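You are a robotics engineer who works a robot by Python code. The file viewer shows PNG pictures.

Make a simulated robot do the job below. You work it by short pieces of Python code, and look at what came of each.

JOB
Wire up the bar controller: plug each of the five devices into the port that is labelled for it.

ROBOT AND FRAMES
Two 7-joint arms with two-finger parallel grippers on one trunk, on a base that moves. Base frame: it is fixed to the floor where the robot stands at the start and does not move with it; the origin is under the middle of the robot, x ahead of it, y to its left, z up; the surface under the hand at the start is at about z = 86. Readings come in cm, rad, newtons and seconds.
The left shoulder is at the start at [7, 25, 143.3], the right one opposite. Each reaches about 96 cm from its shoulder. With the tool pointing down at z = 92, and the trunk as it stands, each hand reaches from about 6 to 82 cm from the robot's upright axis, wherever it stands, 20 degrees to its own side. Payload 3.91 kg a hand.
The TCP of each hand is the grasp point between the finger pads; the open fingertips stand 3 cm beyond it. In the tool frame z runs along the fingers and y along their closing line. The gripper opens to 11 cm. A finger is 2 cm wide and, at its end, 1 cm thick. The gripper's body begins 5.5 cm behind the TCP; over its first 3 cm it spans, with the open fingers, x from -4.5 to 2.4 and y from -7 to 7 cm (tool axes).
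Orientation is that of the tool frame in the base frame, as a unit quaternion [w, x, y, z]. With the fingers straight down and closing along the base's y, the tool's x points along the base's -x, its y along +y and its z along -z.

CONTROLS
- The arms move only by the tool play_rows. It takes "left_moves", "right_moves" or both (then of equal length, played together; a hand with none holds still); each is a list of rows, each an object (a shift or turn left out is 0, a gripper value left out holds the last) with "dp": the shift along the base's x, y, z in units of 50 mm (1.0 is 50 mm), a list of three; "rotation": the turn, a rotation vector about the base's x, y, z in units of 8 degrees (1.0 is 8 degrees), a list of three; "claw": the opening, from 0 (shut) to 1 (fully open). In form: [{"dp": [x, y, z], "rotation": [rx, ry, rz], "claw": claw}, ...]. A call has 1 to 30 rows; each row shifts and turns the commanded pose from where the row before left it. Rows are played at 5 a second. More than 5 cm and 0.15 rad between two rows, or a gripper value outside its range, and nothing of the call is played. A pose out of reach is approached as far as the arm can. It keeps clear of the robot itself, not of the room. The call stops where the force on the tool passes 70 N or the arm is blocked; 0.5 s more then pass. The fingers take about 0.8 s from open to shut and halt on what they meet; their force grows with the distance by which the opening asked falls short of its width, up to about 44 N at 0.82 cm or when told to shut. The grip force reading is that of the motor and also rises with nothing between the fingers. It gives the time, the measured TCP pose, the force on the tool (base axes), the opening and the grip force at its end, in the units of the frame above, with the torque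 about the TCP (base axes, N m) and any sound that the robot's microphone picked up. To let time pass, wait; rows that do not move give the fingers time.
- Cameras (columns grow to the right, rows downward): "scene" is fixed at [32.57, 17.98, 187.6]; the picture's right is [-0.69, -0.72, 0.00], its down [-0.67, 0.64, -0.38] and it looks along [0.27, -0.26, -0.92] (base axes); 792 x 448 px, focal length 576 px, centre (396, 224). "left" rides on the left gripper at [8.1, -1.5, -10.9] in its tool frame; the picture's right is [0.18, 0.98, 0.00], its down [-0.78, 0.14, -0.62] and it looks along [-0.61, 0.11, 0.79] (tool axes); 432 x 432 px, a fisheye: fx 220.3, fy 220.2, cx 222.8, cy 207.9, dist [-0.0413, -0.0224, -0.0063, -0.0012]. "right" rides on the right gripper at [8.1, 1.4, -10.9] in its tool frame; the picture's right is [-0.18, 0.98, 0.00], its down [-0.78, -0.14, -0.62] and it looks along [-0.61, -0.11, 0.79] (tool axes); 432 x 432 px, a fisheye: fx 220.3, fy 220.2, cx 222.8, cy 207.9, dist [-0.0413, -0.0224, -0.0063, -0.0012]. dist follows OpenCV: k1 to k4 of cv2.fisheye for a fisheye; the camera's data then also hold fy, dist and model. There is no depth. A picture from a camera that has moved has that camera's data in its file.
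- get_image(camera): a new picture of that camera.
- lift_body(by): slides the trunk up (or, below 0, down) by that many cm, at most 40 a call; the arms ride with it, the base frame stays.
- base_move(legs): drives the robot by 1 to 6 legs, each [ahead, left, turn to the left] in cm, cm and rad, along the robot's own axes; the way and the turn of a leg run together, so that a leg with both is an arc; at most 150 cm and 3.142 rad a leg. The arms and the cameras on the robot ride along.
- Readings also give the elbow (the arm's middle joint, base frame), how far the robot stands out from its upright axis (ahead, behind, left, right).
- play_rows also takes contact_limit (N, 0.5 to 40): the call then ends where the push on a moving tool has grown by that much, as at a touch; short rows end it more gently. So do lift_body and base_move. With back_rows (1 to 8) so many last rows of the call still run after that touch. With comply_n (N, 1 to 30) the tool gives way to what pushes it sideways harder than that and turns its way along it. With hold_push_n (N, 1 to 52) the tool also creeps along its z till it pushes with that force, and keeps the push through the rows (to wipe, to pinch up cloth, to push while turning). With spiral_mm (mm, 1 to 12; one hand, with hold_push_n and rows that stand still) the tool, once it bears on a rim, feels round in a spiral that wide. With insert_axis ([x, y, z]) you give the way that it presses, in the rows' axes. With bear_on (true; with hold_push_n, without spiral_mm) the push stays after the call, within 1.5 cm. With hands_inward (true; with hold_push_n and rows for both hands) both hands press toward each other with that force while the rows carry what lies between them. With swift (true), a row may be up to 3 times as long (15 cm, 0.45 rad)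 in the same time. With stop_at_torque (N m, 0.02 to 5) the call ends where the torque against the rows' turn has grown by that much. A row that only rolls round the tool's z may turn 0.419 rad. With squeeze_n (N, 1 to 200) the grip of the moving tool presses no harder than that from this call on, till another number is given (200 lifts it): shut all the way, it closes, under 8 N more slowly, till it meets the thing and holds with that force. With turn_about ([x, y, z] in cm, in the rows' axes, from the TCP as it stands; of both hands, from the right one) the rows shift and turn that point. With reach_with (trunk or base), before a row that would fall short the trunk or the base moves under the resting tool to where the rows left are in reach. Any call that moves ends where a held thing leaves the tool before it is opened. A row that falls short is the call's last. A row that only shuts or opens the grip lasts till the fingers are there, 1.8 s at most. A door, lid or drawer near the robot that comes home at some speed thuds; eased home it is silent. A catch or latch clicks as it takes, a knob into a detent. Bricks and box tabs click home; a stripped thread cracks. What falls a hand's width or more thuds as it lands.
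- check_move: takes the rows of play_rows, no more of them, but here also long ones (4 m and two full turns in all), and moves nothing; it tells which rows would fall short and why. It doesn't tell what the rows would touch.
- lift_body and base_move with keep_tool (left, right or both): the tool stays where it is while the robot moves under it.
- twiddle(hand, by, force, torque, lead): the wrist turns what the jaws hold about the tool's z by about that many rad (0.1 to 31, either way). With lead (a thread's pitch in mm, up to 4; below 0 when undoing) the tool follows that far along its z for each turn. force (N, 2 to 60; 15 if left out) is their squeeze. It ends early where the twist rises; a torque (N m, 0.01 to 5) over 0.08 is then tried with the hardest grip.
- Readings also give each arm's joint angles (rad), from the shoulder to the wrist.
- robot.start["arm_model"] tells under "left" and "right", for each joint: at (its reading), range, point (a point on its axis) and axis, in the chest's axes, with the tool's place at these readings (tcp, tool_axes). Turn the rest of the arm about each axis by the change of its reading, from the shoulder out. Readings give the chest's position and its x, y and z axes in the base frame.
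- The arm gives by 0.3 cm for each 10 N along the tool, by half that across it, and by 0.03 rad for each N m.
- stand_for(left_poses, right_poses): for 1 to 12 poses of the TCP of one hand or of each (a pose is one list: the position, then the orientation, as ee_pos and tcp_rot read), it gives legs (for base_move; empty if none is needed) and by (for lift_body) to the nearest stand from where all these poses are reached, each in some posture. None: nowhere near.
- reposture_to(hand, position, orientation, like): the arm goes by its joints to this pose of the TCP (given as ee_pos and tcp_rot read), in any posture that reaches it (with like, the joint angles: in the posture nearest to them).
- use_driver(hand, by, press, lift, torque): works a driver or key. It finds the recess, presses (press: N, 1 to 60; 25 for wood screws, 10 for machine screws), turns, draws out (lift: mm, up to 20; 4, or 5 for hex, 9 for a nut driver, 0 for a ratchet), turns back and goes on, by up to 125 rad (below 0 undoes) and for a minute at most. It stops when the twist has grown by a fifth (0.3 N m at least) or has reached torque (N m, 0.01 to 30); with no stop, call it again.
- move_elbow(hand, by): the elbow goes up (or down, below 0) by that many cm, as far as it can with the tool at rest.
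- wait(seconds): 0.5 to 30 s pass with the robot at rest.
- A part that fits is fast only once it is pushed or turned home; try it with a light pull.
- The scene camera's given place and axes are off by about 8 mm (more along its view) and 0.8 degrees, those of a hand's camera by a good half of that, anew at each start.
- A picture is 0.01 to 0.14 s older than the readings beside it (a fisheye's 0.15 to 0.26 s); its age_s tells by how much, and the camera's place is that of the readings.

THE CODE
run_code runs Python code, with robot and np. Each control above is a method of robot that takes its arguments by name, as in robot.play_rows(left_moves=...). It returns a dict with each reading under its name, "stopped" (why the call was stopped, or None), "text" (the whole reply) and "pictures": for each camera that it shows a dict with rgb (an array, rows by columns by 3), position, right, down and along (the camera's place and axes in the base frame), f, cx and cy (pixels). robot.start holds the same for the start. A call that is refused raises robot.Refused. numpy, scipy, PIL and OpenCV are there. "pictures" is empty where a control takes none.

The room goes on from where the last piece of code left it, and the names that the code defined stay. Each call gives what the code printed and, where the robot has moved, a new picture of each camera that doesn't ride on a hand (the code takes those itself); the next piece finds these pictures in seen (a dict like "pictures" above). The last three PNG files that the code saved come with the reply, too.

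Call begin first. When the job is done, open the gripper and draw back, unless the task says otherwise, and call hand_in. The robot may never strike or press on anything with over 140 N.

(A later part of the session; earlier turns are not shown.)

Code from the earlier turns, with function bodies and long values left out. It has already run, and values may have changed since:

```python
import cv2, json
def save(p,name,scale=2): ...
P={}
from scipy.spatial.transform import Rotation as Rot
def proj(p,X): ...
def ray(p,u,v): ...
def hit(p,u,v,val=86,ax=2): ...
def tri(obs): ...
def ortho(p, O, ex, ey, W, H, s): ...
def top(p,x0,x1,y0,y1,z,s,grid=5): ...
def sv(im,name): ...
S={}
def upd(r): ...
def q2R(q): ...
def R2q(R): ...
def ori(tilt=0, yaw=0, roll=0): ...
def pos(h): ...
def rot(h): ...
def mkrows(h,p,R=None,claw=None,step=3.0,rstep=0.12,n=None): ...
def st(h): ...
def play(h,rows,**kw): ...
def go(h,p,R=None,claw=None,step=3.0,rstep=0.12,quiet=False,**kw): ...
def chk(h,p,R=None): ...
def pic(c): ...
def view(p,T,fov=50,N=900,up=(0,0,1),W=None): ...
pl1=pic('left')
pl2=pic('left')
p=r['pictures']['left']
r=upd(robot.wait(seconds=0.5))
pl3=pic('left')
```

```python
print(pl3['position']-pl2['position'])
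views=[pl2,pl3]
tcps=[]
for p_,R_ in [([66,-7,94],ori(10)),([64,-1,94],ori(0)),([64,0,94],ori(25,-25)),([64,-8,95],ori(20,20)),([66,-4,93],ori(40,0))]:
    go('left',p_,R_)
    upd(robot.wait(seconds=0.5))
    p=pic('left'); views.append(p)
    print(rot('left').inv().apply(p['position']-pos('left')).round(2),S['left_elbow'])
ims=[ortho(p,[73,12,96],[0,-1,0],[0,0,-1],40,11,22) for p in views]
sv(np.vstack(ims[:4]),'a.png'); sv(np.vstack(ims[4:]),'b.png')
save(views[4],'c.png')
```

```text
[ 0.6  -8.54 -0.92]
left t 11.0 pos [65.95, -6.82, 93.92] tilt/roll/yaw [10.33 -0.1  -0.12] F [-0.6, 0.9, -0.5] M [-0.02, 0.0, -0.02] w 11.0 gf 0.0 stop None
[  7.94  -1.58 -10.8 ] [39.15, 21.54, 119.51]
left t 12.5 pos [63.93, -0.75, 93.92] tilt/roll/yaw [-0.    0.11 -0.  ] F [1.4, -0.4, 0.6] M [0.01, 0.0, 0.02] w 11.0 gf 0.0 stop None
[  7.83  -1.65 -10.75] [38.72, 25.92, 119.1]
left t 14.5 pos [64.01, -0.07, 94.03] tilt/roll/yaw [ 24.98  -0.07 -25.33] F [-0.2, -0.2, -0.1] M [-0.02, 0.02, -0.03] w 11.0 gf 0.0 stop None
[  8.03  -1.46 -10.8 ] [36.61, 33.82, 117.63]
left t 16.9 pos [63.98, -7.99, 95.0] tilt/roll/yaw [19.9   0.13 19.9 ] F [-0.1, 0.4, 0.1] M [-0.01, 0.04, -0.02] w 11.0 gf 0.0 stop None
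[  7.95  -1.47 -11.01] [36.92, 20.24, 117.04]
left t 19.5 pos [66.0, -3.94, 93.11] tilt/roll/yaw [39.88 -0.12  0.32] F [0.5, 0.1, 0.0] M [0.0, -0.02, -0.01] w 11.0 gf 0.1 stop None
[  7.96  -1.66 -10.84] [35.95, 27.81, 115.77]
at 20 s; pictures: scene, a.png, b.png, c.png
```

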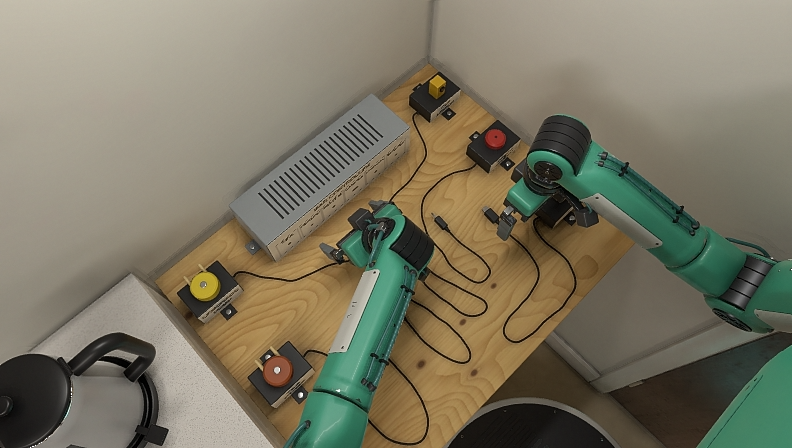

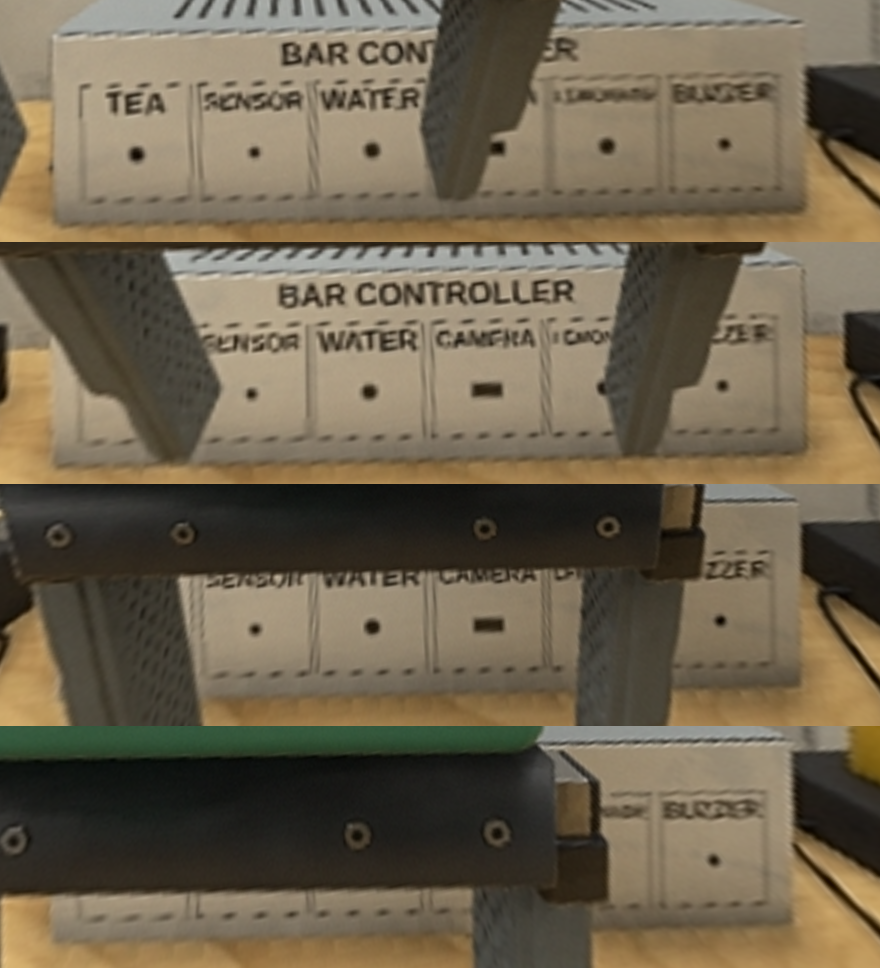

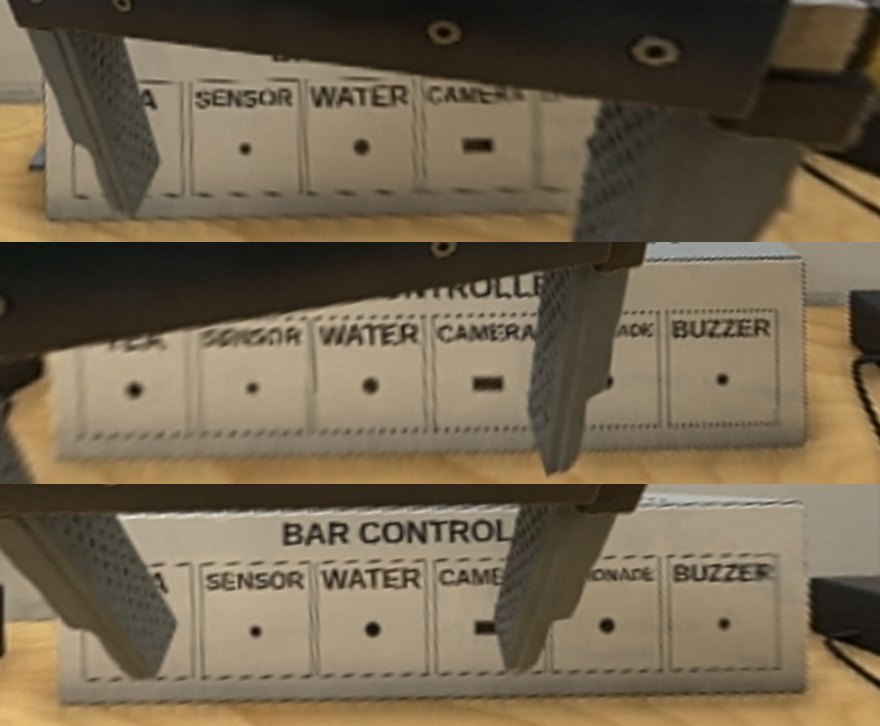

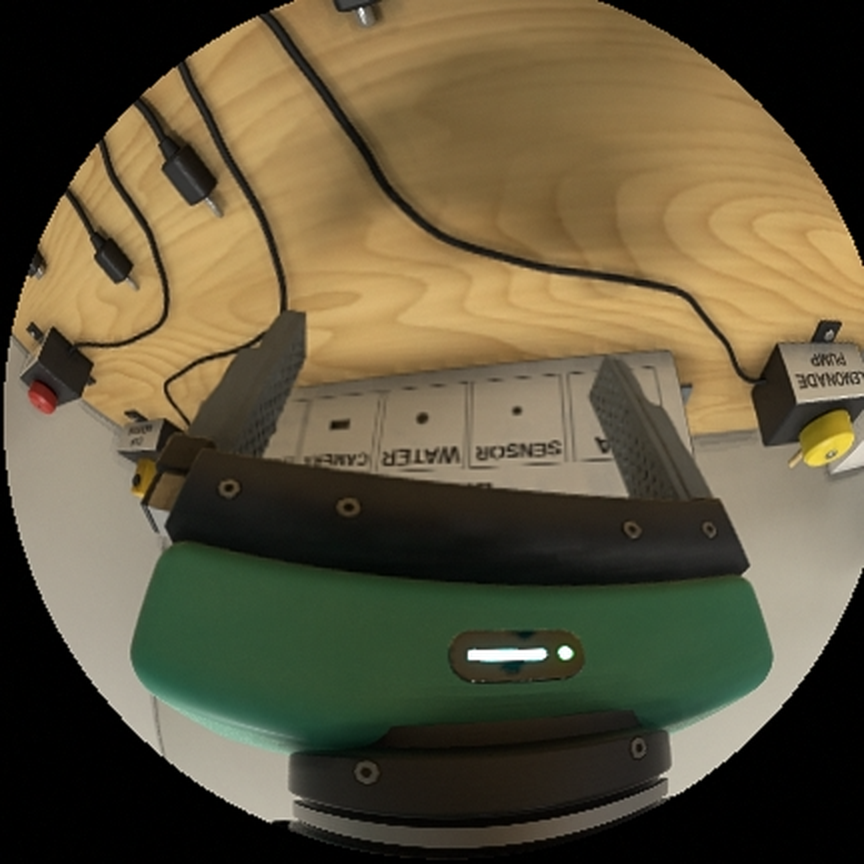

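```python
names=['TEA','SENSOR','WATER','CAMERA','LEMONADE','BUZZER']
guess={0:{0:(137,154),1:(254,152),2:(372,150),4:(607,146),5:(724,144)},
1:{1:(251,152),2:(369,150),3:(487,148),5:(722,144)},
2:{1:(255,145),2:(372,143),3:(488,141),5:(720,137)},
3:{5:(714,134)},
4:{1:(245,149),2:(361,147),3:(478,145)},
5:{0:(134,148),1:(252,146),2:(370,143),3:(487,141),5:(722,137)},
6:{1:(255,147),2:(372,145),4:(607,141),5:(724,139)}}
def darkc(p,X,w=2.4,h=1.6,s=40):
    im=ortho(p,[X[0],X[1]+w/2,X[2]+h/2],[0,-1,0],[0,0,-1],w,h,s).astype(float).mean(2)
    bg=np.percentile(im,70); d=np.clip(bg-im-0.25*(bg-im.min()),0,None)
    n,lab=cv2.connectedComponents((d>0).astype(np.uint8))
    # component nearest centre
    best=max(range(1,n),key=lambda i:(d*(lab==i)*np.exp(-(((np.indices(d.shape)[0]-h*s/2)**2+(np.indices(d.shape)[1]-w*s/2)**2)/(2*(0.4*s)**2)))).sum())
    d=d*(lab==best)
    ii,jj=np.indices(d.shape); ci=(d*ii).sum()/d.sum(); cj=(d*jj).sum()/d.sum()
    Y=np.array([X[0],X[1]+w/2-cj/s,X[2]+h/2-ci/s])
    return proj(p,Y),Y
obs=[]
for vi,g in guess.items():
    for k,(a,b) in g.items():
        uv,Y=darkc(views[vi],[73,12-a/22,96-b/22]); obs.append((vi,k,uv))
for k in range(6):
    o=[(views[vi],*uv) for vi,kk,uv in obs if kk==k]
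    X,res=tri(o); print(names[k],X.round(2),res)
from scipy.optimize import least_squares
def corr(p,c,dpos=np.zeros(3),drot=np.zeros(3)):
    M=np.stack([p['right'],p['down'],p['along']],1)
    U,_,Vt=np.linalg.svd(M); M=U@Vt
    M2=Rot.from_rotvec(drot).as_matrix()@M@Rot.from_rotvec(c[3:6]).as_matrix()
    q=dict(p); q['position']=p['position']+M@c[:3]+dpos; q['right'],q['down'],q['along']=M2.T
    return q
def portsf(a): 
    return np.array([[a[0]-np.sin(a[3])*a[4]*(2.5-k),a[1]+np.cos(a[3])*a[4]*(2.5-k),a[2]] for k in range(6)])
def fun(x):
    c=x[:6]; Pk=portsf(x[6:11]); d=x[11:].reshape(-1,6); r=[]
    vs=[corr(v,c,d[i,:3],d[i,3:]) for i,v in enumerate(views)]
    for vi,k,uv in obs: r+=list((proj(vs[vi],Pk[k])-uv)/0.2)
    r+=list(c[:3]/0.3)+list(c[3:]/0.006)+list(d[:,:3].ravel()/0.08)+list(d[:,3:].ravel()/0.001)
    return np.array(r)
x0=np.r_[np.zeros(6),73,-7.5,89.2,0,5.3,np.zeros(6*len(views))]
sol=least_squares(fun,x0); x=sol.x; cov=np.linalg.inv(sol.jac.T@sol.jac)
print(x[:11].round(4),np.sqrt(np.diag(cov))[:11].round(4),sol.cost,len(obs)); print(x[11:].reshape(-1,6).round(3)); print(portsf(x[6:11]).round(2))
```

```text
TEA [72.82  5.76 89.24] [array([0., 1.]), array([ 0.1, -1. ])]
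SENSOR [73.3   0.64 89.08] [array([1.2, 1.3]), array([-0.6,  0.9]), array([ 0.5, -0.5]), array([-1.8,  0.1]), array([-0.8, -0.9]), array([ 1.5, -0.9])]
WATER [73.36 -4.77 89.14] [array([1.2, 1.3]), array([-0.7,  0.9]), array([ 0.6, -0.5]), array([-1.8,  0.2]), array([-0.8, -0.9]), array([ 1.6, -1.1])]
CAMERA [ 73.61 -10.15  89.07] [array([-0.2,  0.8]), array([ 1.1, -0.1]), array([-0.1, -0. ]), array([-0.5, -0.8])]
LEMONADE [ 72.22 -15.14  89.82] [array([-0.4,  0.1]), array([ 0.5, -0.1])]
BUZZER [ 73.33 -21.01  89.46] [array([0.5, 1.1]), array([-0.5,  1.1]), array([ 0. , -0.6]), array([-0.6, -1.1]), array([-0.1, -0.7]), array([ 1.1, -0.6])]
[-1.12100e-01  7.00000e-04  2.76700e-01 -5.90000e-03  7.00000e-04
  1.57000e-02  7.34187e+01 -7.50400e+00  8.92677e+01 -2.30000e-03
  5.36350e+00] [0.1626 0.1561 0.168  0.0034 0.0032 0.0018 0.1183 0.1556 0.1682 0.0037
 0.0427] 15.326155237945938 26
[[ 0.059  0.064  0.157  0.    -0.001  0.   ]
 [ 0.041 -0.051  0.014  0.    -0.    -0.   ]
 [-0.073  0.1   -0.016  0.     0.     0.   ]
 [ 0.012  0.002  0.011 -0.    -0.     0.   ]
 [-0.03  -0.123  0.05  -0.    -0.    -0.   ]
 [ 0.029 -0.088 -0.1   -0.     0.    -0.   ]
 [-0.038  0.096 -0.116  0.     0.     0.   ]]
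[[ 73.45   5.9   89.27]
 [ 73.44   0.54  89.27]
 [ 73.42  -4.82  89.27]
 [ 73.41 -10.19  89.27]
 [ 73.4  -15.55  89.27]
 [ 73.39 -20.91  89.27]]
at 20 s; pictures: none, as the robot has not moved
```

```python
CL=x[:6].copy(); PORT=portsf(x[6:11])
CAL={'left':CL,'right':np.zeros(6)}
CMD={}
def cmd_from_meas(h): CMD[h]=[pos(h),rot(h)]
def mv(h,p,R=None,claw=None,step=3.0,rstep=0.12,quiet=False,settle=True,**kw):
    # moves relative to my own record of the commanded pose
    p0,Rc=CMD[h]; p=np.array(p,float); R=Rc if R is None else R
    dp=p-p0; rv=(R*Rc.inv()).as_rotvec()
    n=int(max(1,np.ceil(np.linalg.norm(dp)/step-1e-6),np.ceil(np.linalg.norm(rv)/rstep-1e-6)))
    row={'dp':(dp/n/5).tolist(),'rotation':(np.degrees(rv)/n/8).tolist()}
    if claw is not None: row['claw']=claw
    rows=[dict(row) for i in range(n)]
    for i in range(0,n,30):
        r=play(h,rows[i:i+30],**kw)
        if r['stopped']: break
    if r['stopped']:
        cmd_from_meas(h); print(r['text'][:400])
    else:
        CMD[h]=[p,R]
    if not quiet or r['stopped']:
        st(h); print('   meas-cmd',(pos(h)-CMD[h][0]).round(2),np.degrees((rot(h)*CMD[h][1].inv()).as_rotvec()).round(2),'elbow',S[h+'_elbow'],'out',S['stands out'])
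    return r
CMD['left']=[np.array([66,-4,93.05]),ori(40)]
def shot(h):
    upd(robot.wait(seconds=0.5)); p=pic(h); p['cmd']=(CMD[h][0].copy(),CMD[h][1]); p['meas']=(pos(h),rot(h)); p['hand']=h; return p
mv('left',[58,3,98],ori(15))
tv=[]
for p_,R_ in [([54,7,94],ori(0)),([48,7,93],ori(15)),([49,5,93],ori(25,40)),([49,8,93],ori(25,-40))]:
    mv('left',p_,R_); tv.append(shot('left'))
ims=[top(corr(p,CL),43,54,-3,11,86.6,40,grid=1) for p in tv]
sv(np.vstack([np.hstack(ims[:2]),np.hstack(ims[2:])]),'a.png')
save(tv[1],'b.png'); save(tv[3],'c.png')
```

```text
left t 21.4 pos [58.06, 2.95, 97.96] tilt/roll/yaw [15.06 -0.13  0.1 ] F [-0.1, -0.6, -0.6] M [-0.01, 0.01, 0.03] w 11.0 gf 0.0 stop None
   meas-cmd [ 0.06 -0.05 -0.04] [-0.13 -0.06  0.1 ] elbow [35.72, 36.16, 117.42] out [60.9, 29.0, 43.5, 43.8]
left t 23.2 pos [53.95, 6.97, 94.01] tilt/roll/yaw [-0.23 -0.11  0.11] F [0.1, -0.7, 1.0] M [0.0, -0.03, 0.0] w 11.0 gf 0.1 stop None
   meas-cmd [-0.05 -0.03  0.01] [-0.11  0.23  0.11] elbow [33.74, 38.09, 116.79] out [59.4, 29.0, 46.2, 43.7]
left t 24.8 pos [48.19, 7.13, 92.95] tilt/roll/yaw [15.17 -0.39  0.3 ] F [-0.1, -0.6, -0.4] M [-0.01, 0.02, -0.05] w 11.0 gf 0.0 stop None
   meas-cmd [ 0.19  0.13 -0.05] [-0.39 -0.17  0.3 ] elbow [30.01, 41.86, 115.05] out [51.6, 29.0, 48.8, 43.7]
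left t 26.9 pos [49.12, 4.95, 93.1] tilt/roll/yaw [ 2.495e+01 -4.000e-02  4.024e+01] F [0.2, 0.1, 0.0] M [0.01, 0.01, 0.0] w 11.0 gf 0.0 stop None
   meas-cmd [ 0.12 -0.05  0.1 ] [-0.06  0.01  0.24] elbow [28.67, 34.25, 110.87] out [54.9, 29.0, 41.3, 43.8]
left t 30.2 pos [49.08, 8.04, 93.03] tilt/roll/yaw [ 25.19   0.05 -39.91] F [0.3, -0.4, 0.1] M [-0.02, 0.0, 0.0] w 11.0 gf 0.1 stop None
   meas-cmd [0.08 0.04 0.03] [-0.08 -0.17  0.09] elbow [31.5, 46.86, 120.79] out [54.9, 29.0, 53.8, 43.7]
at 31 s; pictures: scene, a.png, b.png, c.png
```

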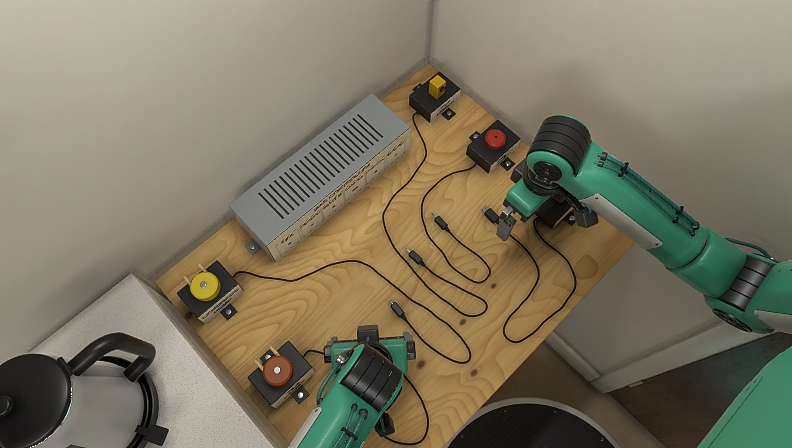

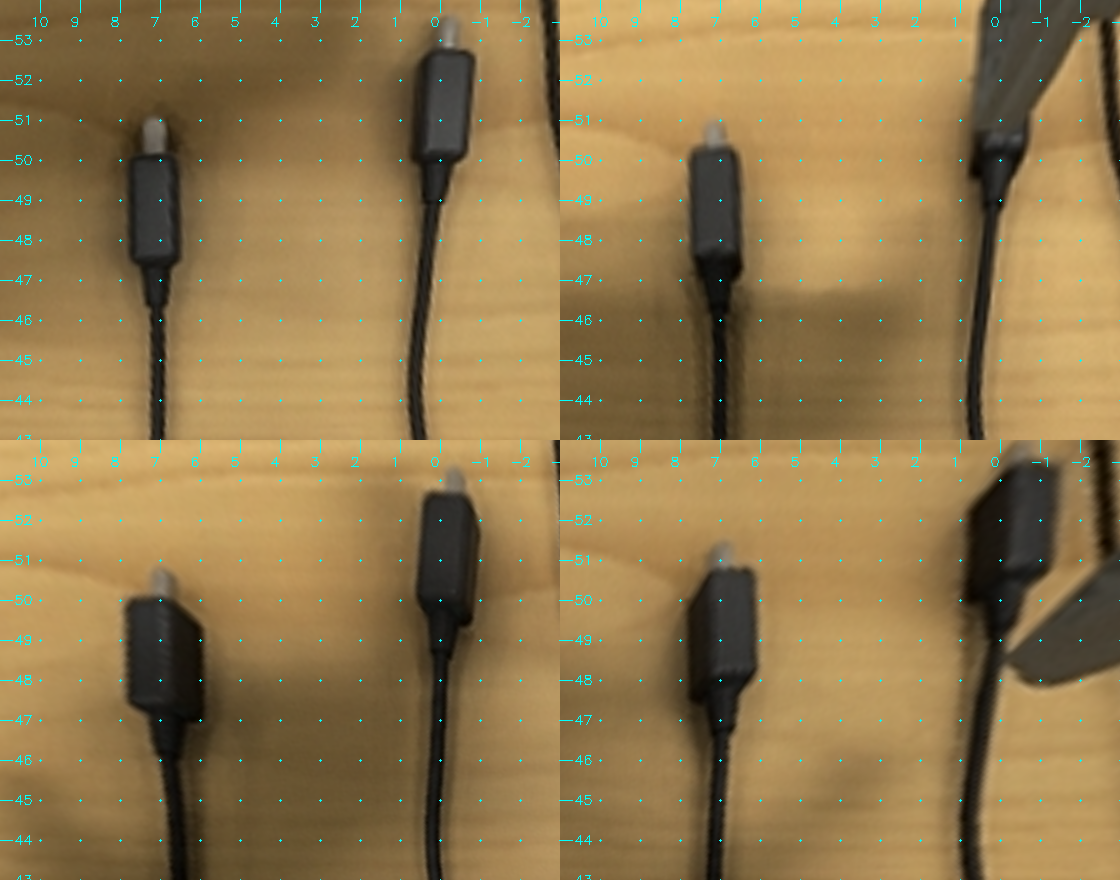

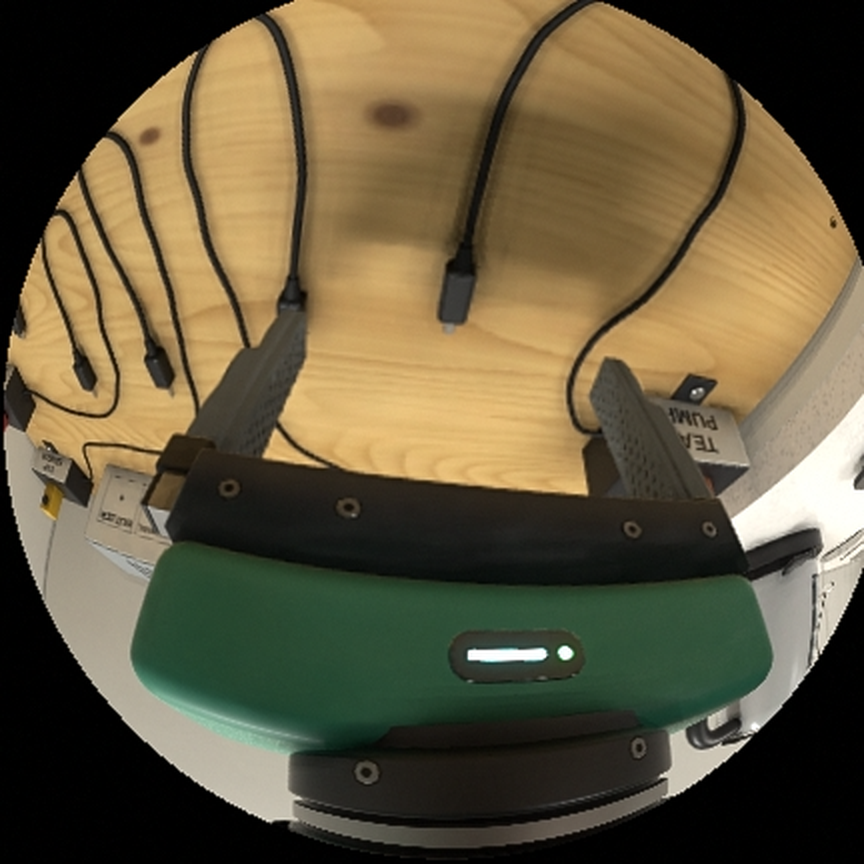

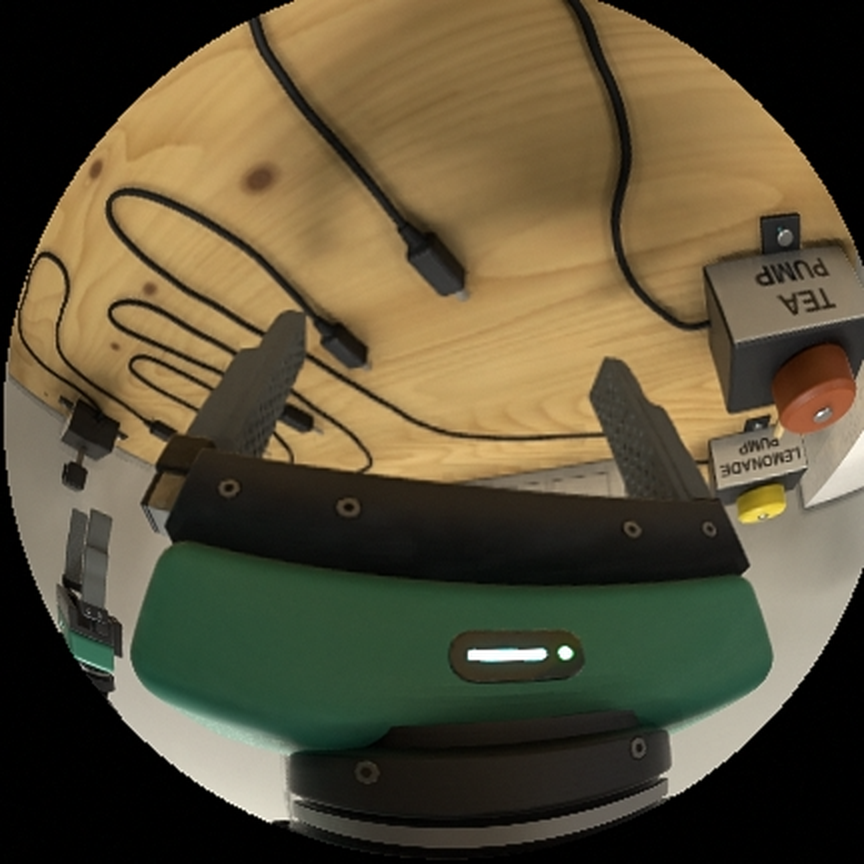

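```python
def rays(p,uv):
    a=(uv[:,0]-p['cx'])/p['f']; b=(uv[:,1]-p['cy'])/p['fy']; td=np.hypot(a,b); k=p['dist']; th=td.copy()
    for i in range(25): th=td/(1+k[0]*th**2+k[1]*th**4+k[2]*th**6+k[3]*th**8)
    s=np.sin(th)/np.maximum(td,1e-9)
    return np.stack([a*s,b*s,np.cos(th)],1)   # camera axes
def hits(p,dc,z):
    d=dc@np.stack([p['right'],p['down'],p['along']]); t=(z-p['position'][2])/d[:,2]
    return (p['position']+t[:,None]*d)[:,:2]
X0,X1,Y0,Y1,SS=29,73,-43,27,10
def benchimg(p,z):
    jj,ii=np.meshgrid(np.arange((Y1-Y0)*SS),np.arange((X1-X0)*SS))
    X=np.stack([X1-ii/SS,Y1-jj/SS,np.full(ii.shape,z)],-1)
    uv=proj(p,X).astype(np.float32)
    im=cv2.remap(p['rgb'],uv[...,0],uv[...,1],cv2.INTER_CUBIC).astype(np.float32)
    d=X-p['position']; dist=np.linalg.norm(d,axis=-1); res=220/dist*np.abs(d[...,2])/dist
    rad=np.hypot(uv[...,0]-p['cx'],uv[...,1]-p['cy'])
    m=(im[...,0]>im[...,2]*1.45)&(im[...,0]>im[...,1]*1.08)&(im[...,0]<im[...,1]*1.9)&(im[...,0]>70)&(res>4.5)&(rad<205)&(uv[...,1]>3)&(uv[...,1]<255)&(uv[...,0]<428)
    m=cv2.erode(m.astype(np.uint8),np.ones((7,7),np.uint8)).astype(np.float32)
    g=np.log(im[...,0]+5)-np.log(im[...,2]+5)*0.7-0.3*np.log(im[...,1]+5)   # colour ratio: ignores shadows
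    g2=np.log(im.mean(2)+5)
    def hp(g): return cv2.GaussianBlur((g-cv2.GaussianBlur(g*m,(0,0),5)/(cv2.GaussianBlur(m,(0,0),5)+1e-6))*m,(0,0),1.0)
    return hp(g2),m,uv
def matches(vs,z):
    B=[benchimg(p,z) for p in vs]; out=[]; H=20; W=8
    for i in range(len(vs)):
        for j in range(i+1,len(vs)):
            gi,mi,ui=B[i]; gj,mj,uj=B[j]
            for r in range(H+W,gi.shape[0]-H-W,25):
                for c in range(H+W,gi.shape[1]-H-W,25):
                    if mi[r-H:r+H+1,c-H:c+H+1].mean()<0.85 or mj[r-H:r+H+1,c-H:c+H+1].mean()<0.85: continue
                    n=cv2.matchTemplate(gj[r-H-W:r+H+W+1,c-H-W:c+H+W+1],gi[r-H:r+H+1,c-H:c+H+1],cv2.TM_CCOEFF_NORMED)
                    a,b=np.unravel_index(n.argmax(),n.shape)
                    if n[a,b]<0.8 or min(a,b)<1 or max(a,b)>2*W-1: continue
                    g=np.array([n[a+1,b]-n[a-1,b],n[a,b+1]-n[a,b-1]])/2
                    hxy=(n[a+1,b+1]-n[a+1,b-1]-n[a-1,b+1]+n[a-1,b-1])/4
                    Hs=-np.array([[n[a+1,b]-2*n[a,b]+n[a-1,b],hxy],[hxy,n[a,b+1]-2*n[a,b]+n[a,b-1]]])
                    w,V=np.linalg.eigh(Hs)
                    if w[0]<=1e-4: continue
                    dd=np.linalg.solve(Hs,g)
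                    if np.abs(dd).max()>1.5: continue
                    Xi=np.array([X1-r/SS,Y1-c/SS,z]); Xj=np.array([X1-(r+a-W+dd[0])/SS,Y1-(c+b-W+dd[1])/SS,z])
                    Wm=np.diag(np.sqrt(w/0.1))@V.T
                    out.append((i,j,proj(vs[i],Xi),proj(vs[j],Xj),Wm))
    return out
def bundle(allv,obs,c0,z0,a0,iters=2,fixa=False):
    n=len(allv); x=np.r_[c0,a0,z0,np.zeros(6*n)]
    for it in range(iters):
        d=x[12:].reshape(-1,6)
        vs=[corr(v,x[:6],d[i,:3],d[i,3:]) for i,v in enumerate(allv)]
        M=matches(vs,x[11])
        I=np.array([m[0] for m in M]); J=np.array([m[1] for m in M]); Wm=np.array([m[4] for m in M])
        Di=rays(allv[0],np.array([m[2] for m in M])); Dj=rays(allv[0],np.array([m[3] for m in M]))
        def fun(x):
            c=x[:6]; Pk=portsf(x[6:11]); d=x[12:].reshape(-1,6); r=[]
            vs=[corr(v,c,d[i,:3],d[i,3:]) for i,v in enumerate(allv)]
            A=np.zeros((len(M),2)); Bq=A.copy()
            for k,v in enumerate(vs):
                A[I==k]=hits(v,Di[I==k],x[11]); Bq[J==k]=hits(v,Dj[J==k],x[11])
            e=np.einsum('nij,nj->ni',Wm,A-Bq).ravel()/0.06
            e=np.sign(e)*np.sqrt(np.log1p(e**2))
            for vi,k,uv in obs: r+=list((proj(vs[vi],Pk[k])-uv)/0.2)
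            r+=list(c[:3]/0.3)+list(c[3:]/0.008)+list(d[:,:3].ravel()/0.09)+list(d[:,3:].ravel()/0.0015)
            r+=list((x[6:11]-a0)/np.array([1,1,1,0.05,0.1])/(0.1 if fixa else 1))
            return np.r_[r,e]
        sol=least_squares(fun,x,x_scale=np.r_[[.1]*3,[.003]*3,.1,.1,.1,.003,.03,.1,([.1]*3+[.001]*3)*n],max_nfev=30); x=sol.x
        cov=np.linalg.inv(sol.jac.T@sol.jac)
        print(len(M),'cost',round(sol.cost,1),x[:12].round(4)); 
    print('sd',np.sqrt(np.diag(cov))[:12].round(4)); print(x[12:].reshape(-1,6).round(3))
    return x
np.set_printoptions(suppress=True,linewidth=150)
import time; t0=time.time()
allL=views+tv+[pl1]
xl=bundle(allL,obs,CL,86.0,x[6:11]); print(time.time()-t0)
```

```text
513 cost 63.6 [-0.4872 -0.0052  0.1362 -0.0054  0.0048  0.0151 73.4054 -7.8037 89.281  -0.0004  5.3794 85.8908]
587 cost 66.1 [-0.489  -0.0088  0.1334 -0.0057  0.005   0.015  73.4213 -7.8038 89.2819 -0.0003  5.3837 85.8862]
sd [0.0831 0.1111 0.0913 0.0012 0.0016 0.0012 0.0875 0.089  0.1214 0.0022 0.0164 0.1219]
[[ 0.014  0.081  0.17   0.001 -0.001 -0.001]
 [ 0.043 -0.104  0.003  0.001 -0.     0.   ]
 [-0.094  0.089 -0.007 -0.     0.001  0.001]
 [-0.037  0.053  0.057 -0.     0.    -0.001]
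 [-0.034 -0.133  0.066 -0.    -0.001 -0.001]
 [-0.033 -0.107 -0.121 -0.     0.001 -0.001]
 [-0.038  0.101 -0.142  0.001 -0.    -0.   ]
 [ 0.063 -0.041 -0.064 -0.001  0.     0.001]
 [ 0.065 -0.045  0.026  0.    -0.    -0.   ]
 [ 0.033  0.011  0.102 -0.001 -0.     0.001]
 [-0.052  0.012 -0.082 -0.     0.001  0.   ]
 [ 0.071  0.084 -0.009  0.    -0.     0.001]]
8.413085699081421
at 31 s; pictures: none, as the robot has not moved
```

```python
CL=xl[:6].copy(); CAL['left']=CL; PORT=portsf(xl[6:11]); ZB=xl[11]; print(PORT.round(2))
dL=xl[12:].reshape(-1,6); vL=[corr(v,CL,dL[i,:3],dL[i,3:]) for i,v in enumerate(allL)]
ims=[top(p,43,54,-3,11,ZB+0.6,40,grid=1) for p in vL[7:11]]
sv(np.vstack([np.hstack(ims[:2]),np.hstack(ims[2:])]),'a.png')
mv('left',[57,7,93],ori(15),claw=0.3)
mv('left',[57,7,90],ori(15))
p_f=shot('left'); save(p_f,'b.png')
r=mv('left',[57,7,88],ori(15),step=0.1,contact_limit=2)
print(r['text'])
```

```text
[[ 73.43   5.66  89.28]
 [ 73.42   0.27  89.28]
 [ 73.42  -5.11  89.28]
 [ 73.42 -10.5   89.28]
 [ 73.42 -15.88  89.28]
 [ 73.42 -21.26  89.28]]
left t 32.3 pos [57.15, 7.02, 93.01] tilt/roll/yaw [14.95 -0.01  0.11] F [-0.3, 0.5, 0.9] M [-0.01, -0.03, -0.01] w 3.24 gf 0.1 stop None
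   meas-cmd [0.15 0.02 0.01] [-0.01  0.05  0.11] elbow [34.83, 39.18, 118.39] out [60.0, 29.0, 46.8, 43.7]
left t 33.0 pos [57.05, 6.95, 89.96] tilt/roll/yaw [14.82 -0.13  0.1 ] F [-0.2, 0.4, 0.3] M [-0.01, 0.0, -0.03] w 3.24 gf 0.0 stop None
   meas-cmd [ 0.05 -0.05 -0.04] [-0.13  0.18  0.1 ] elbow [34.2, 38.38, 117.36] out [59.9, 29.0, 46.0, 43.7]
t: 36.2
left_ee_pos: [57.09, 7.02, 89.21]
left_tcp_rot: [0.129, -0.001, 0.992, -0.001]
left_ft_force: [-0.6, -0.9, -0.5]
left_moment: [0.0, 0.02, 0.01]
left_gripper_width: 3.24
left_grip_force: 0.1
left_joint angles: [0.794, 0.386, -1.412, 1.459, 0.625, -1.236, 1.164]
left_elbow: [33.91, 38.07, 117.18]
right_ee_pos: [46.27, -26.27, 99.82]
right_tcp_rot: [0.0, 0.0, 1.0, 0.0]
right_ft_force: [0.6, 0
left t 36.2 pos [57.09, 7.02, 89.21] tilt/roll/yaw [14.82 -0.13  0.1 ] F [-0.6, -0.9, -0.5] M [0.0, 0.02, 0.01] w 3.24 gf 0.1 stop stopped in row 11 (left hand): the force on the tool changed by as much as was asked; the commanded pose now lies on the row's line, as far along as the tool got
   meas-cmd [0. 0. 0.] [0. 0. 0.] elbow [33.91, 38.07, 117.18] out [59.9, 29.0, 45.8, 43.7]
t: 36.2
left_ee_pos: [57.09, 7.02, 89.21]
left_tcp_rot: [0.129, -0.001, 0.992, -0.001]
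left_ft_force: [-0.6, -0.9, -0.5]
left_moment: [0.0, 0.02, 0.01]
left_gripper_width: 3.24
left_grip_force: 0.1
left_joint angles: [0.794, 0.386, -1.412, 1.459, 0.625, -1.236, 1.164]
left_elbow: [33.91, 38.07, 117.18]
right_ee_pos: [46.27, -26.27, 99.82]
right_tcp_rot: [0.0, 0.0, 1.0, 0.0]
right_ft_force: [0.6, 0.7, 0.0]
right_moment: [0.04, -0.01, -0.02]
right_gripper_width: 11.01
right_grip_force: 0.1
right_joint angles: [0.108, 0.304, -0.199, 1.97, 0.351, -1.995, 0.325]
right_elbow: [13.37, -36.66, 105.41]
left joints allow a turn about the tool's z of: [4.712, -2.618]
trunk travel left (down, up): [-86.9, 7.1]
robot x, y, heading: [-0.15, -0.21, 0.005]
stands out: [59.9, 29.0, 45.8, 43.7]
chest position: [0.44, -0.0, 143.35]
chest axes: [[1.0, 0.0, -0.0031], [0.0, 1.0, 0.0002], [0.0031, -0.0002, 1.0]]
stopped in row 11 (left hand): the force on the tool changed by as much as was asked; the commanded pose now lies on the row's line, as far along as the tool got
at 36 s; pictures: scene, a.png, b.png
```

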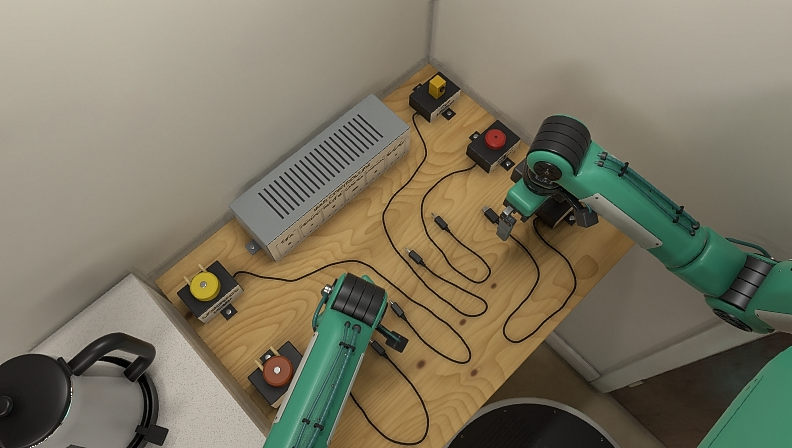

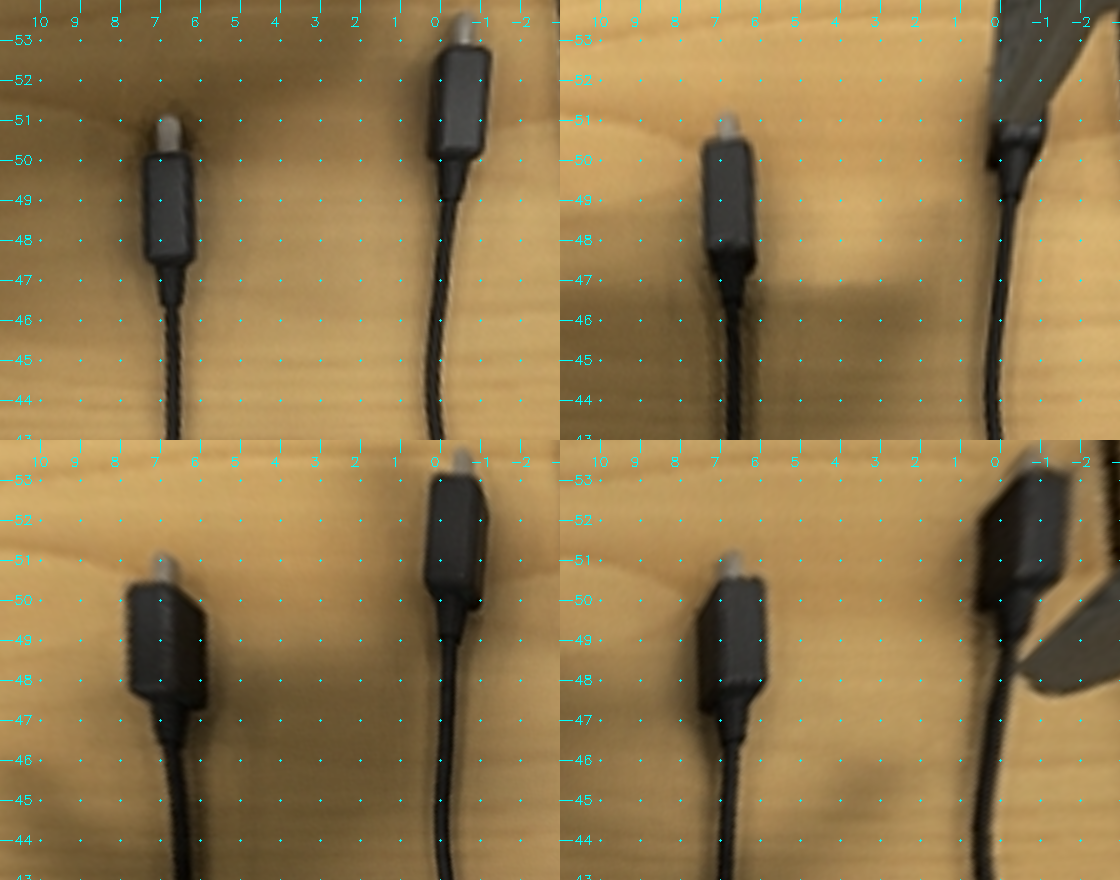

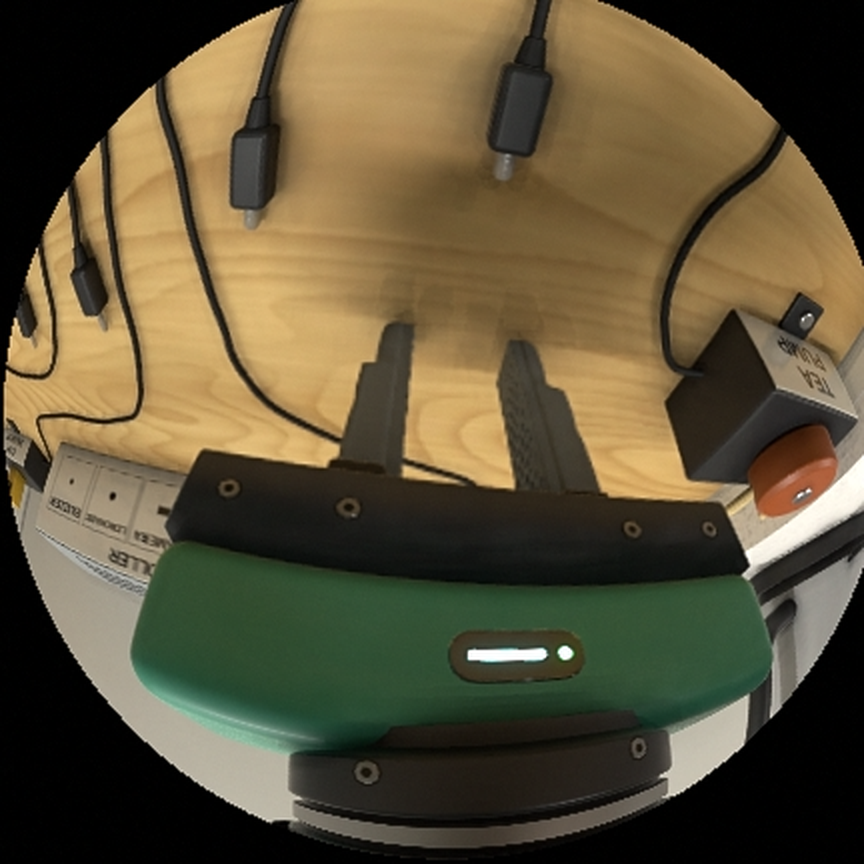

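```python
def meanF(h,s=1.0):
    r=upd(robot.wait(seconds=s)); return np.array(r[h+'_mean force'])
CMD['left']=[np.array([57,7,89.15]),ori(15)]
print(meanF('left'))
for z in [89.05,88.95,88.85]:
    mv('left',[57,7,z],quiet=True); F=meanF('left'); print(z,F,pos('left'))
    if F[2]>4: break
mv('left',[57,7,92])
```

```text
[-0.11 -0.24  0.18]
89.05 [-0.32 -0.83  2.3 ] [57.1   7.01 89.21]
88.95 [ 1.67 -0.72  4.39] [57.07  7.02 89.21]
left t 40.8 pos [57.16, 7.02, 92.05] tilt/roll/yaw [14.82 -0.13  0.1 ] F [0.2, -0.2, 0.4] M [0.02, 0.02, 0.01] w 3.25 gf 0.0 stop None
   meas-cmd [0.16 0.02 0.05] [-0.13  0.18  0.1 ] elbow [34.67, 38.92, 118.03] out [60.0, 29.0, 46.6, 43.7]
at 41 s; pictures: scene
```

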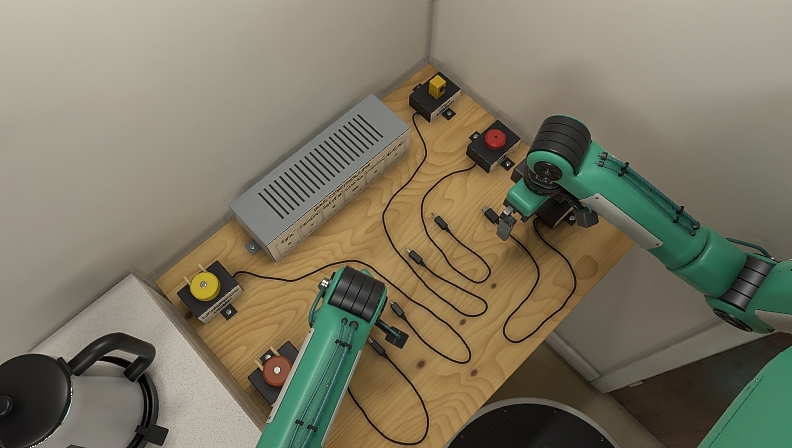

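```python
def cam(p,use='cmd'):
    # corrected camera; pose = blend of my commanded record and the picture's own
    h=p['hand']; q=corr(p,CAL[h]); 
    if use=='pic': return q
    P0,R_=p['cmd']; nom=NOM[h]
    b=dict(p); b['position']=P0+R_.apply(nom[0]); b['right'],b['down'],b['along']=[R_.apply(v) for v in nom[1:]]
    return corr(b,CAL[h])
# nominal mount from pictures
def nominal(ps):
    return [np.mean([p['meas'][1].inv().apply(p['position']-p['meas'][0]) for p in ps],0)]+[np.mean([p['meas'][1].inv().apply(p[k]) for p in ps],0) for k in ('right','down','along')]
NOM={'left':nominal(tv+[p_f])}; print(NOM['left']); NOM['left'][0]=np.array([8.05,-1.5,-10.87])
for p in tv+[p_f]: print((cam(p)['position']-cam(p,'pic')['position']).round(2))
print(dL[7:11,:3].round(2))
mv('left',[48.1,6.75,92],ori(10,1.5))
mv('left',[48.1,6.75,89.3],step=1.0)
p=shot('left'); save(p,'a.png')
sv(np.hstack([top(cam(p),44,54,2,12,86.6,60,grid=1),top(cam(p_f),44,54,2,12,86.6,60,grid=1)]),'b.png')
```

```text
[array([  8.02543298,  -1.53697743, -10.8252502 ]), array([0.17920376, 0.98383077, 0.00024854]), array([-0.7749619 ,  0.14132985, -0.61595632]), array([-0.60604979,  0.11019711,  0.78775805])]
[-0.08 -0.    0.01]
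[-0.18  0.02  0.08]
[-0.14  0.1   0.06]
[-0.15  0.05 -0.09]
[ 0.    0.05 -0.08]
[[ 0.06 -0.04 -0.06]
 [ 0.06 -0.05  0.03]
 [ 0.03  0.01  0.1 ]
 [-0.05  0.01 -0.08]]
left t 41.9 pos [48.38, 6.88, 92.05] tilt/roll/yaw [ 9.87 -0.14  1.6 ] F [0.2, 0.7, -0.6] M [0.0, -0.02, 0.01] w 3.25 gf 0.0 stop None
   meas-cmd [0.28 0.13 0.05] [-0.14  0.13  0.1 ] elbow [31.84, 40.96, 116.6] out [51.8, 29.0, 48.2, 43.7]
left t 43.0 pos [48.24, 6.72, 89.26] tilt/roll/yaw [ 9.87 -0.13  1.48] F [0.1, -0.1, -0.1] M [0.01, -0.02, -0.01] w 3.25 gf 0.0 stop None
   meas-cmd [ 0.14 -0.03 -0.04] [-0.13  0.13 -0.02] elbow [31.15, 40.57, 115.55] out [51.7, 29.0, 47.6, 43.7]
at 43 s; pictures: scene, a.png, b.png
```

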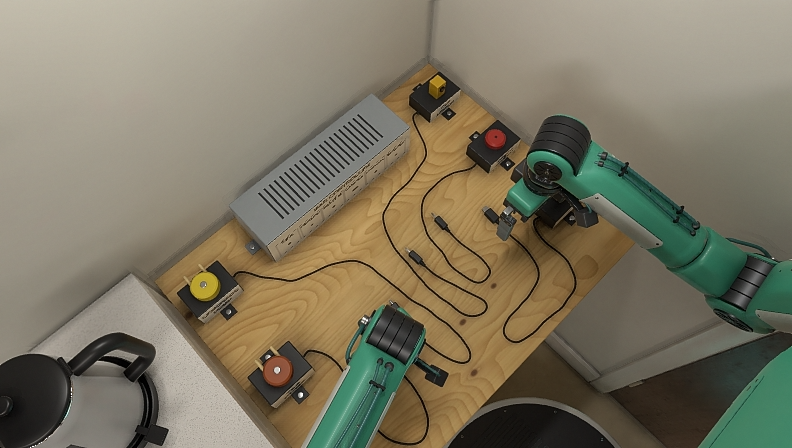

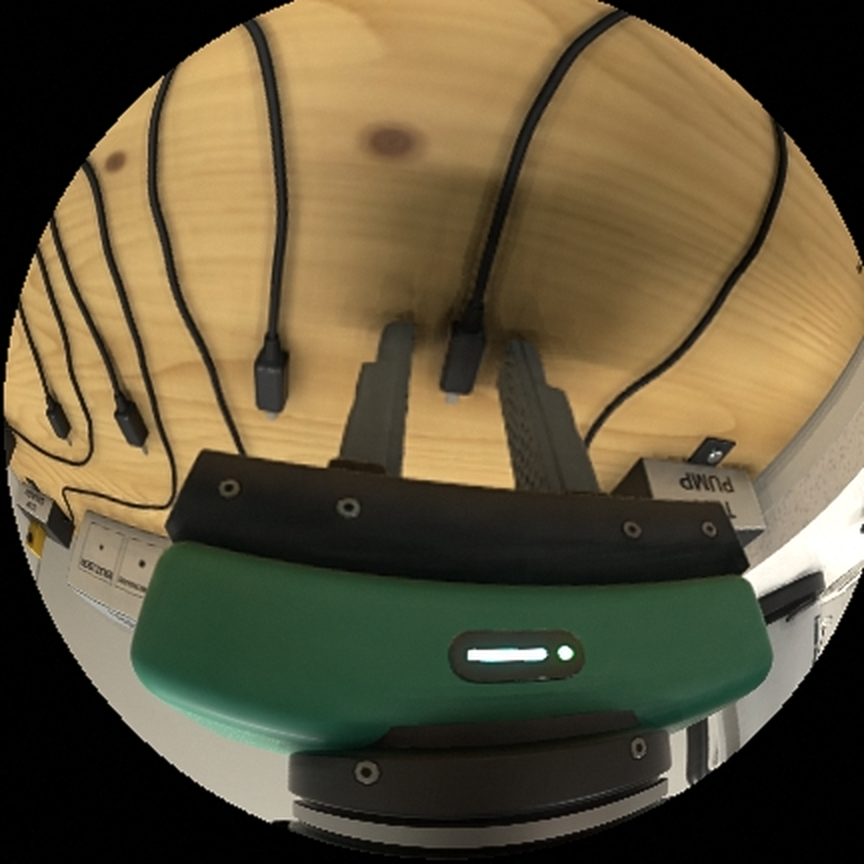

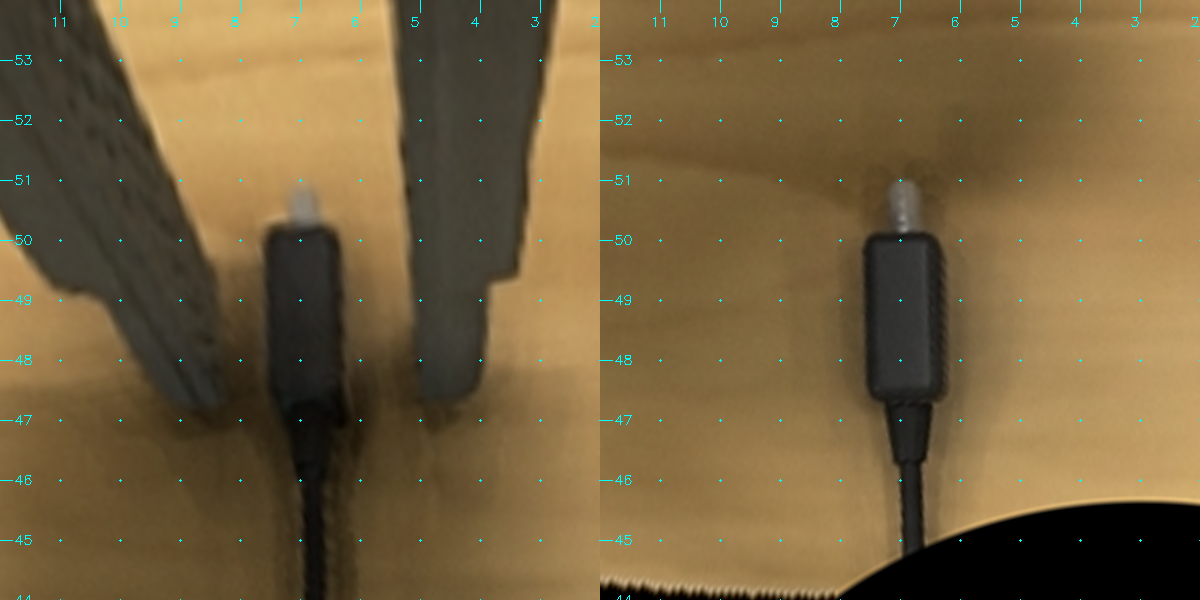

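```python
CMD['left'][0]=CMD['left'][0]+[0.12,0,0]
mv('left',[48.22,6.9,89.25],ori(10,1.5))
def grip(h,c,n=2,**kw):
    play(h,[{'claw':c}]*n,**kw); st(h)
grip('left',0.16); grip('left',0,3)
g0=shot('left')
mv('left',[48.22,6.9,92.05],ori(10,0),step=1.0)
g1=shot('left'); print(meanF('left'))
def crop(p,u0=190,v0=130,w=80,h=100,s=7):
    return cv2.resize(p['rgb'][v0:v0+h,u0:u0+w],None,fx=s,fy=s,interpolation=cv2.INTER_CUBIC)[::-1,::-1]
sv(np.hstack([crop(p),crop(g0),crop(g1)]),'a.png'); save(g1,'b.png')
```

```text
left t 44.1 pos [48.08, 6.84, 89.25] tilt/roll/yaw [ 9.75 -0.14  1.6 ] F [-0.7, 0.2, -0.1] M [0.0, -0.03, 0.0] w 3.25 gf 0.1 stop None
   meas-cmd [-0.14 -0.06  0.  ] [-0.14  0.24  0.1 ] elbow [31.32, 40.48, 115.7] out [51.6, 29.0, 47.8, 43.7]
left t 44.8 pos [48.19, 6.9, 89.27] tilt/roll/yaw [ 9.87 -0.18  2.06] F [-1.0, -0.3, 0.7] M [0.02, 0.01, 0.02] w 1.75 gf 0.1 stop None
left t 45.8 pos [48.19, 6.93, 89.25] tilt/roll/yaw [ 9.64 -0.06  2.07] F [-0.4, 0.8, -0.3] M [0.0, -0.04, 0.01] w 1.17 gf 44.4 stop None
left t 47.4 pos [48.2, 6.92, 92.06] tilt/roll/yaw [ 9.76 -0.15  0.45] F [0.0, -0.4, -0.2] M [0.01, -0.02, 0.02] w 1.17 gf 43.8 stop None
   meas-cmd [-0.02  0.02  0.01] [-0.15  0.24  0.45] elbow [32.09, 41.49, 116.76] out [51.7, 29.0, 48.3, 43.7]
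[-0.25 -0.02 -0.38]
at 49 s; pictures: scene, a.png, b.png
```

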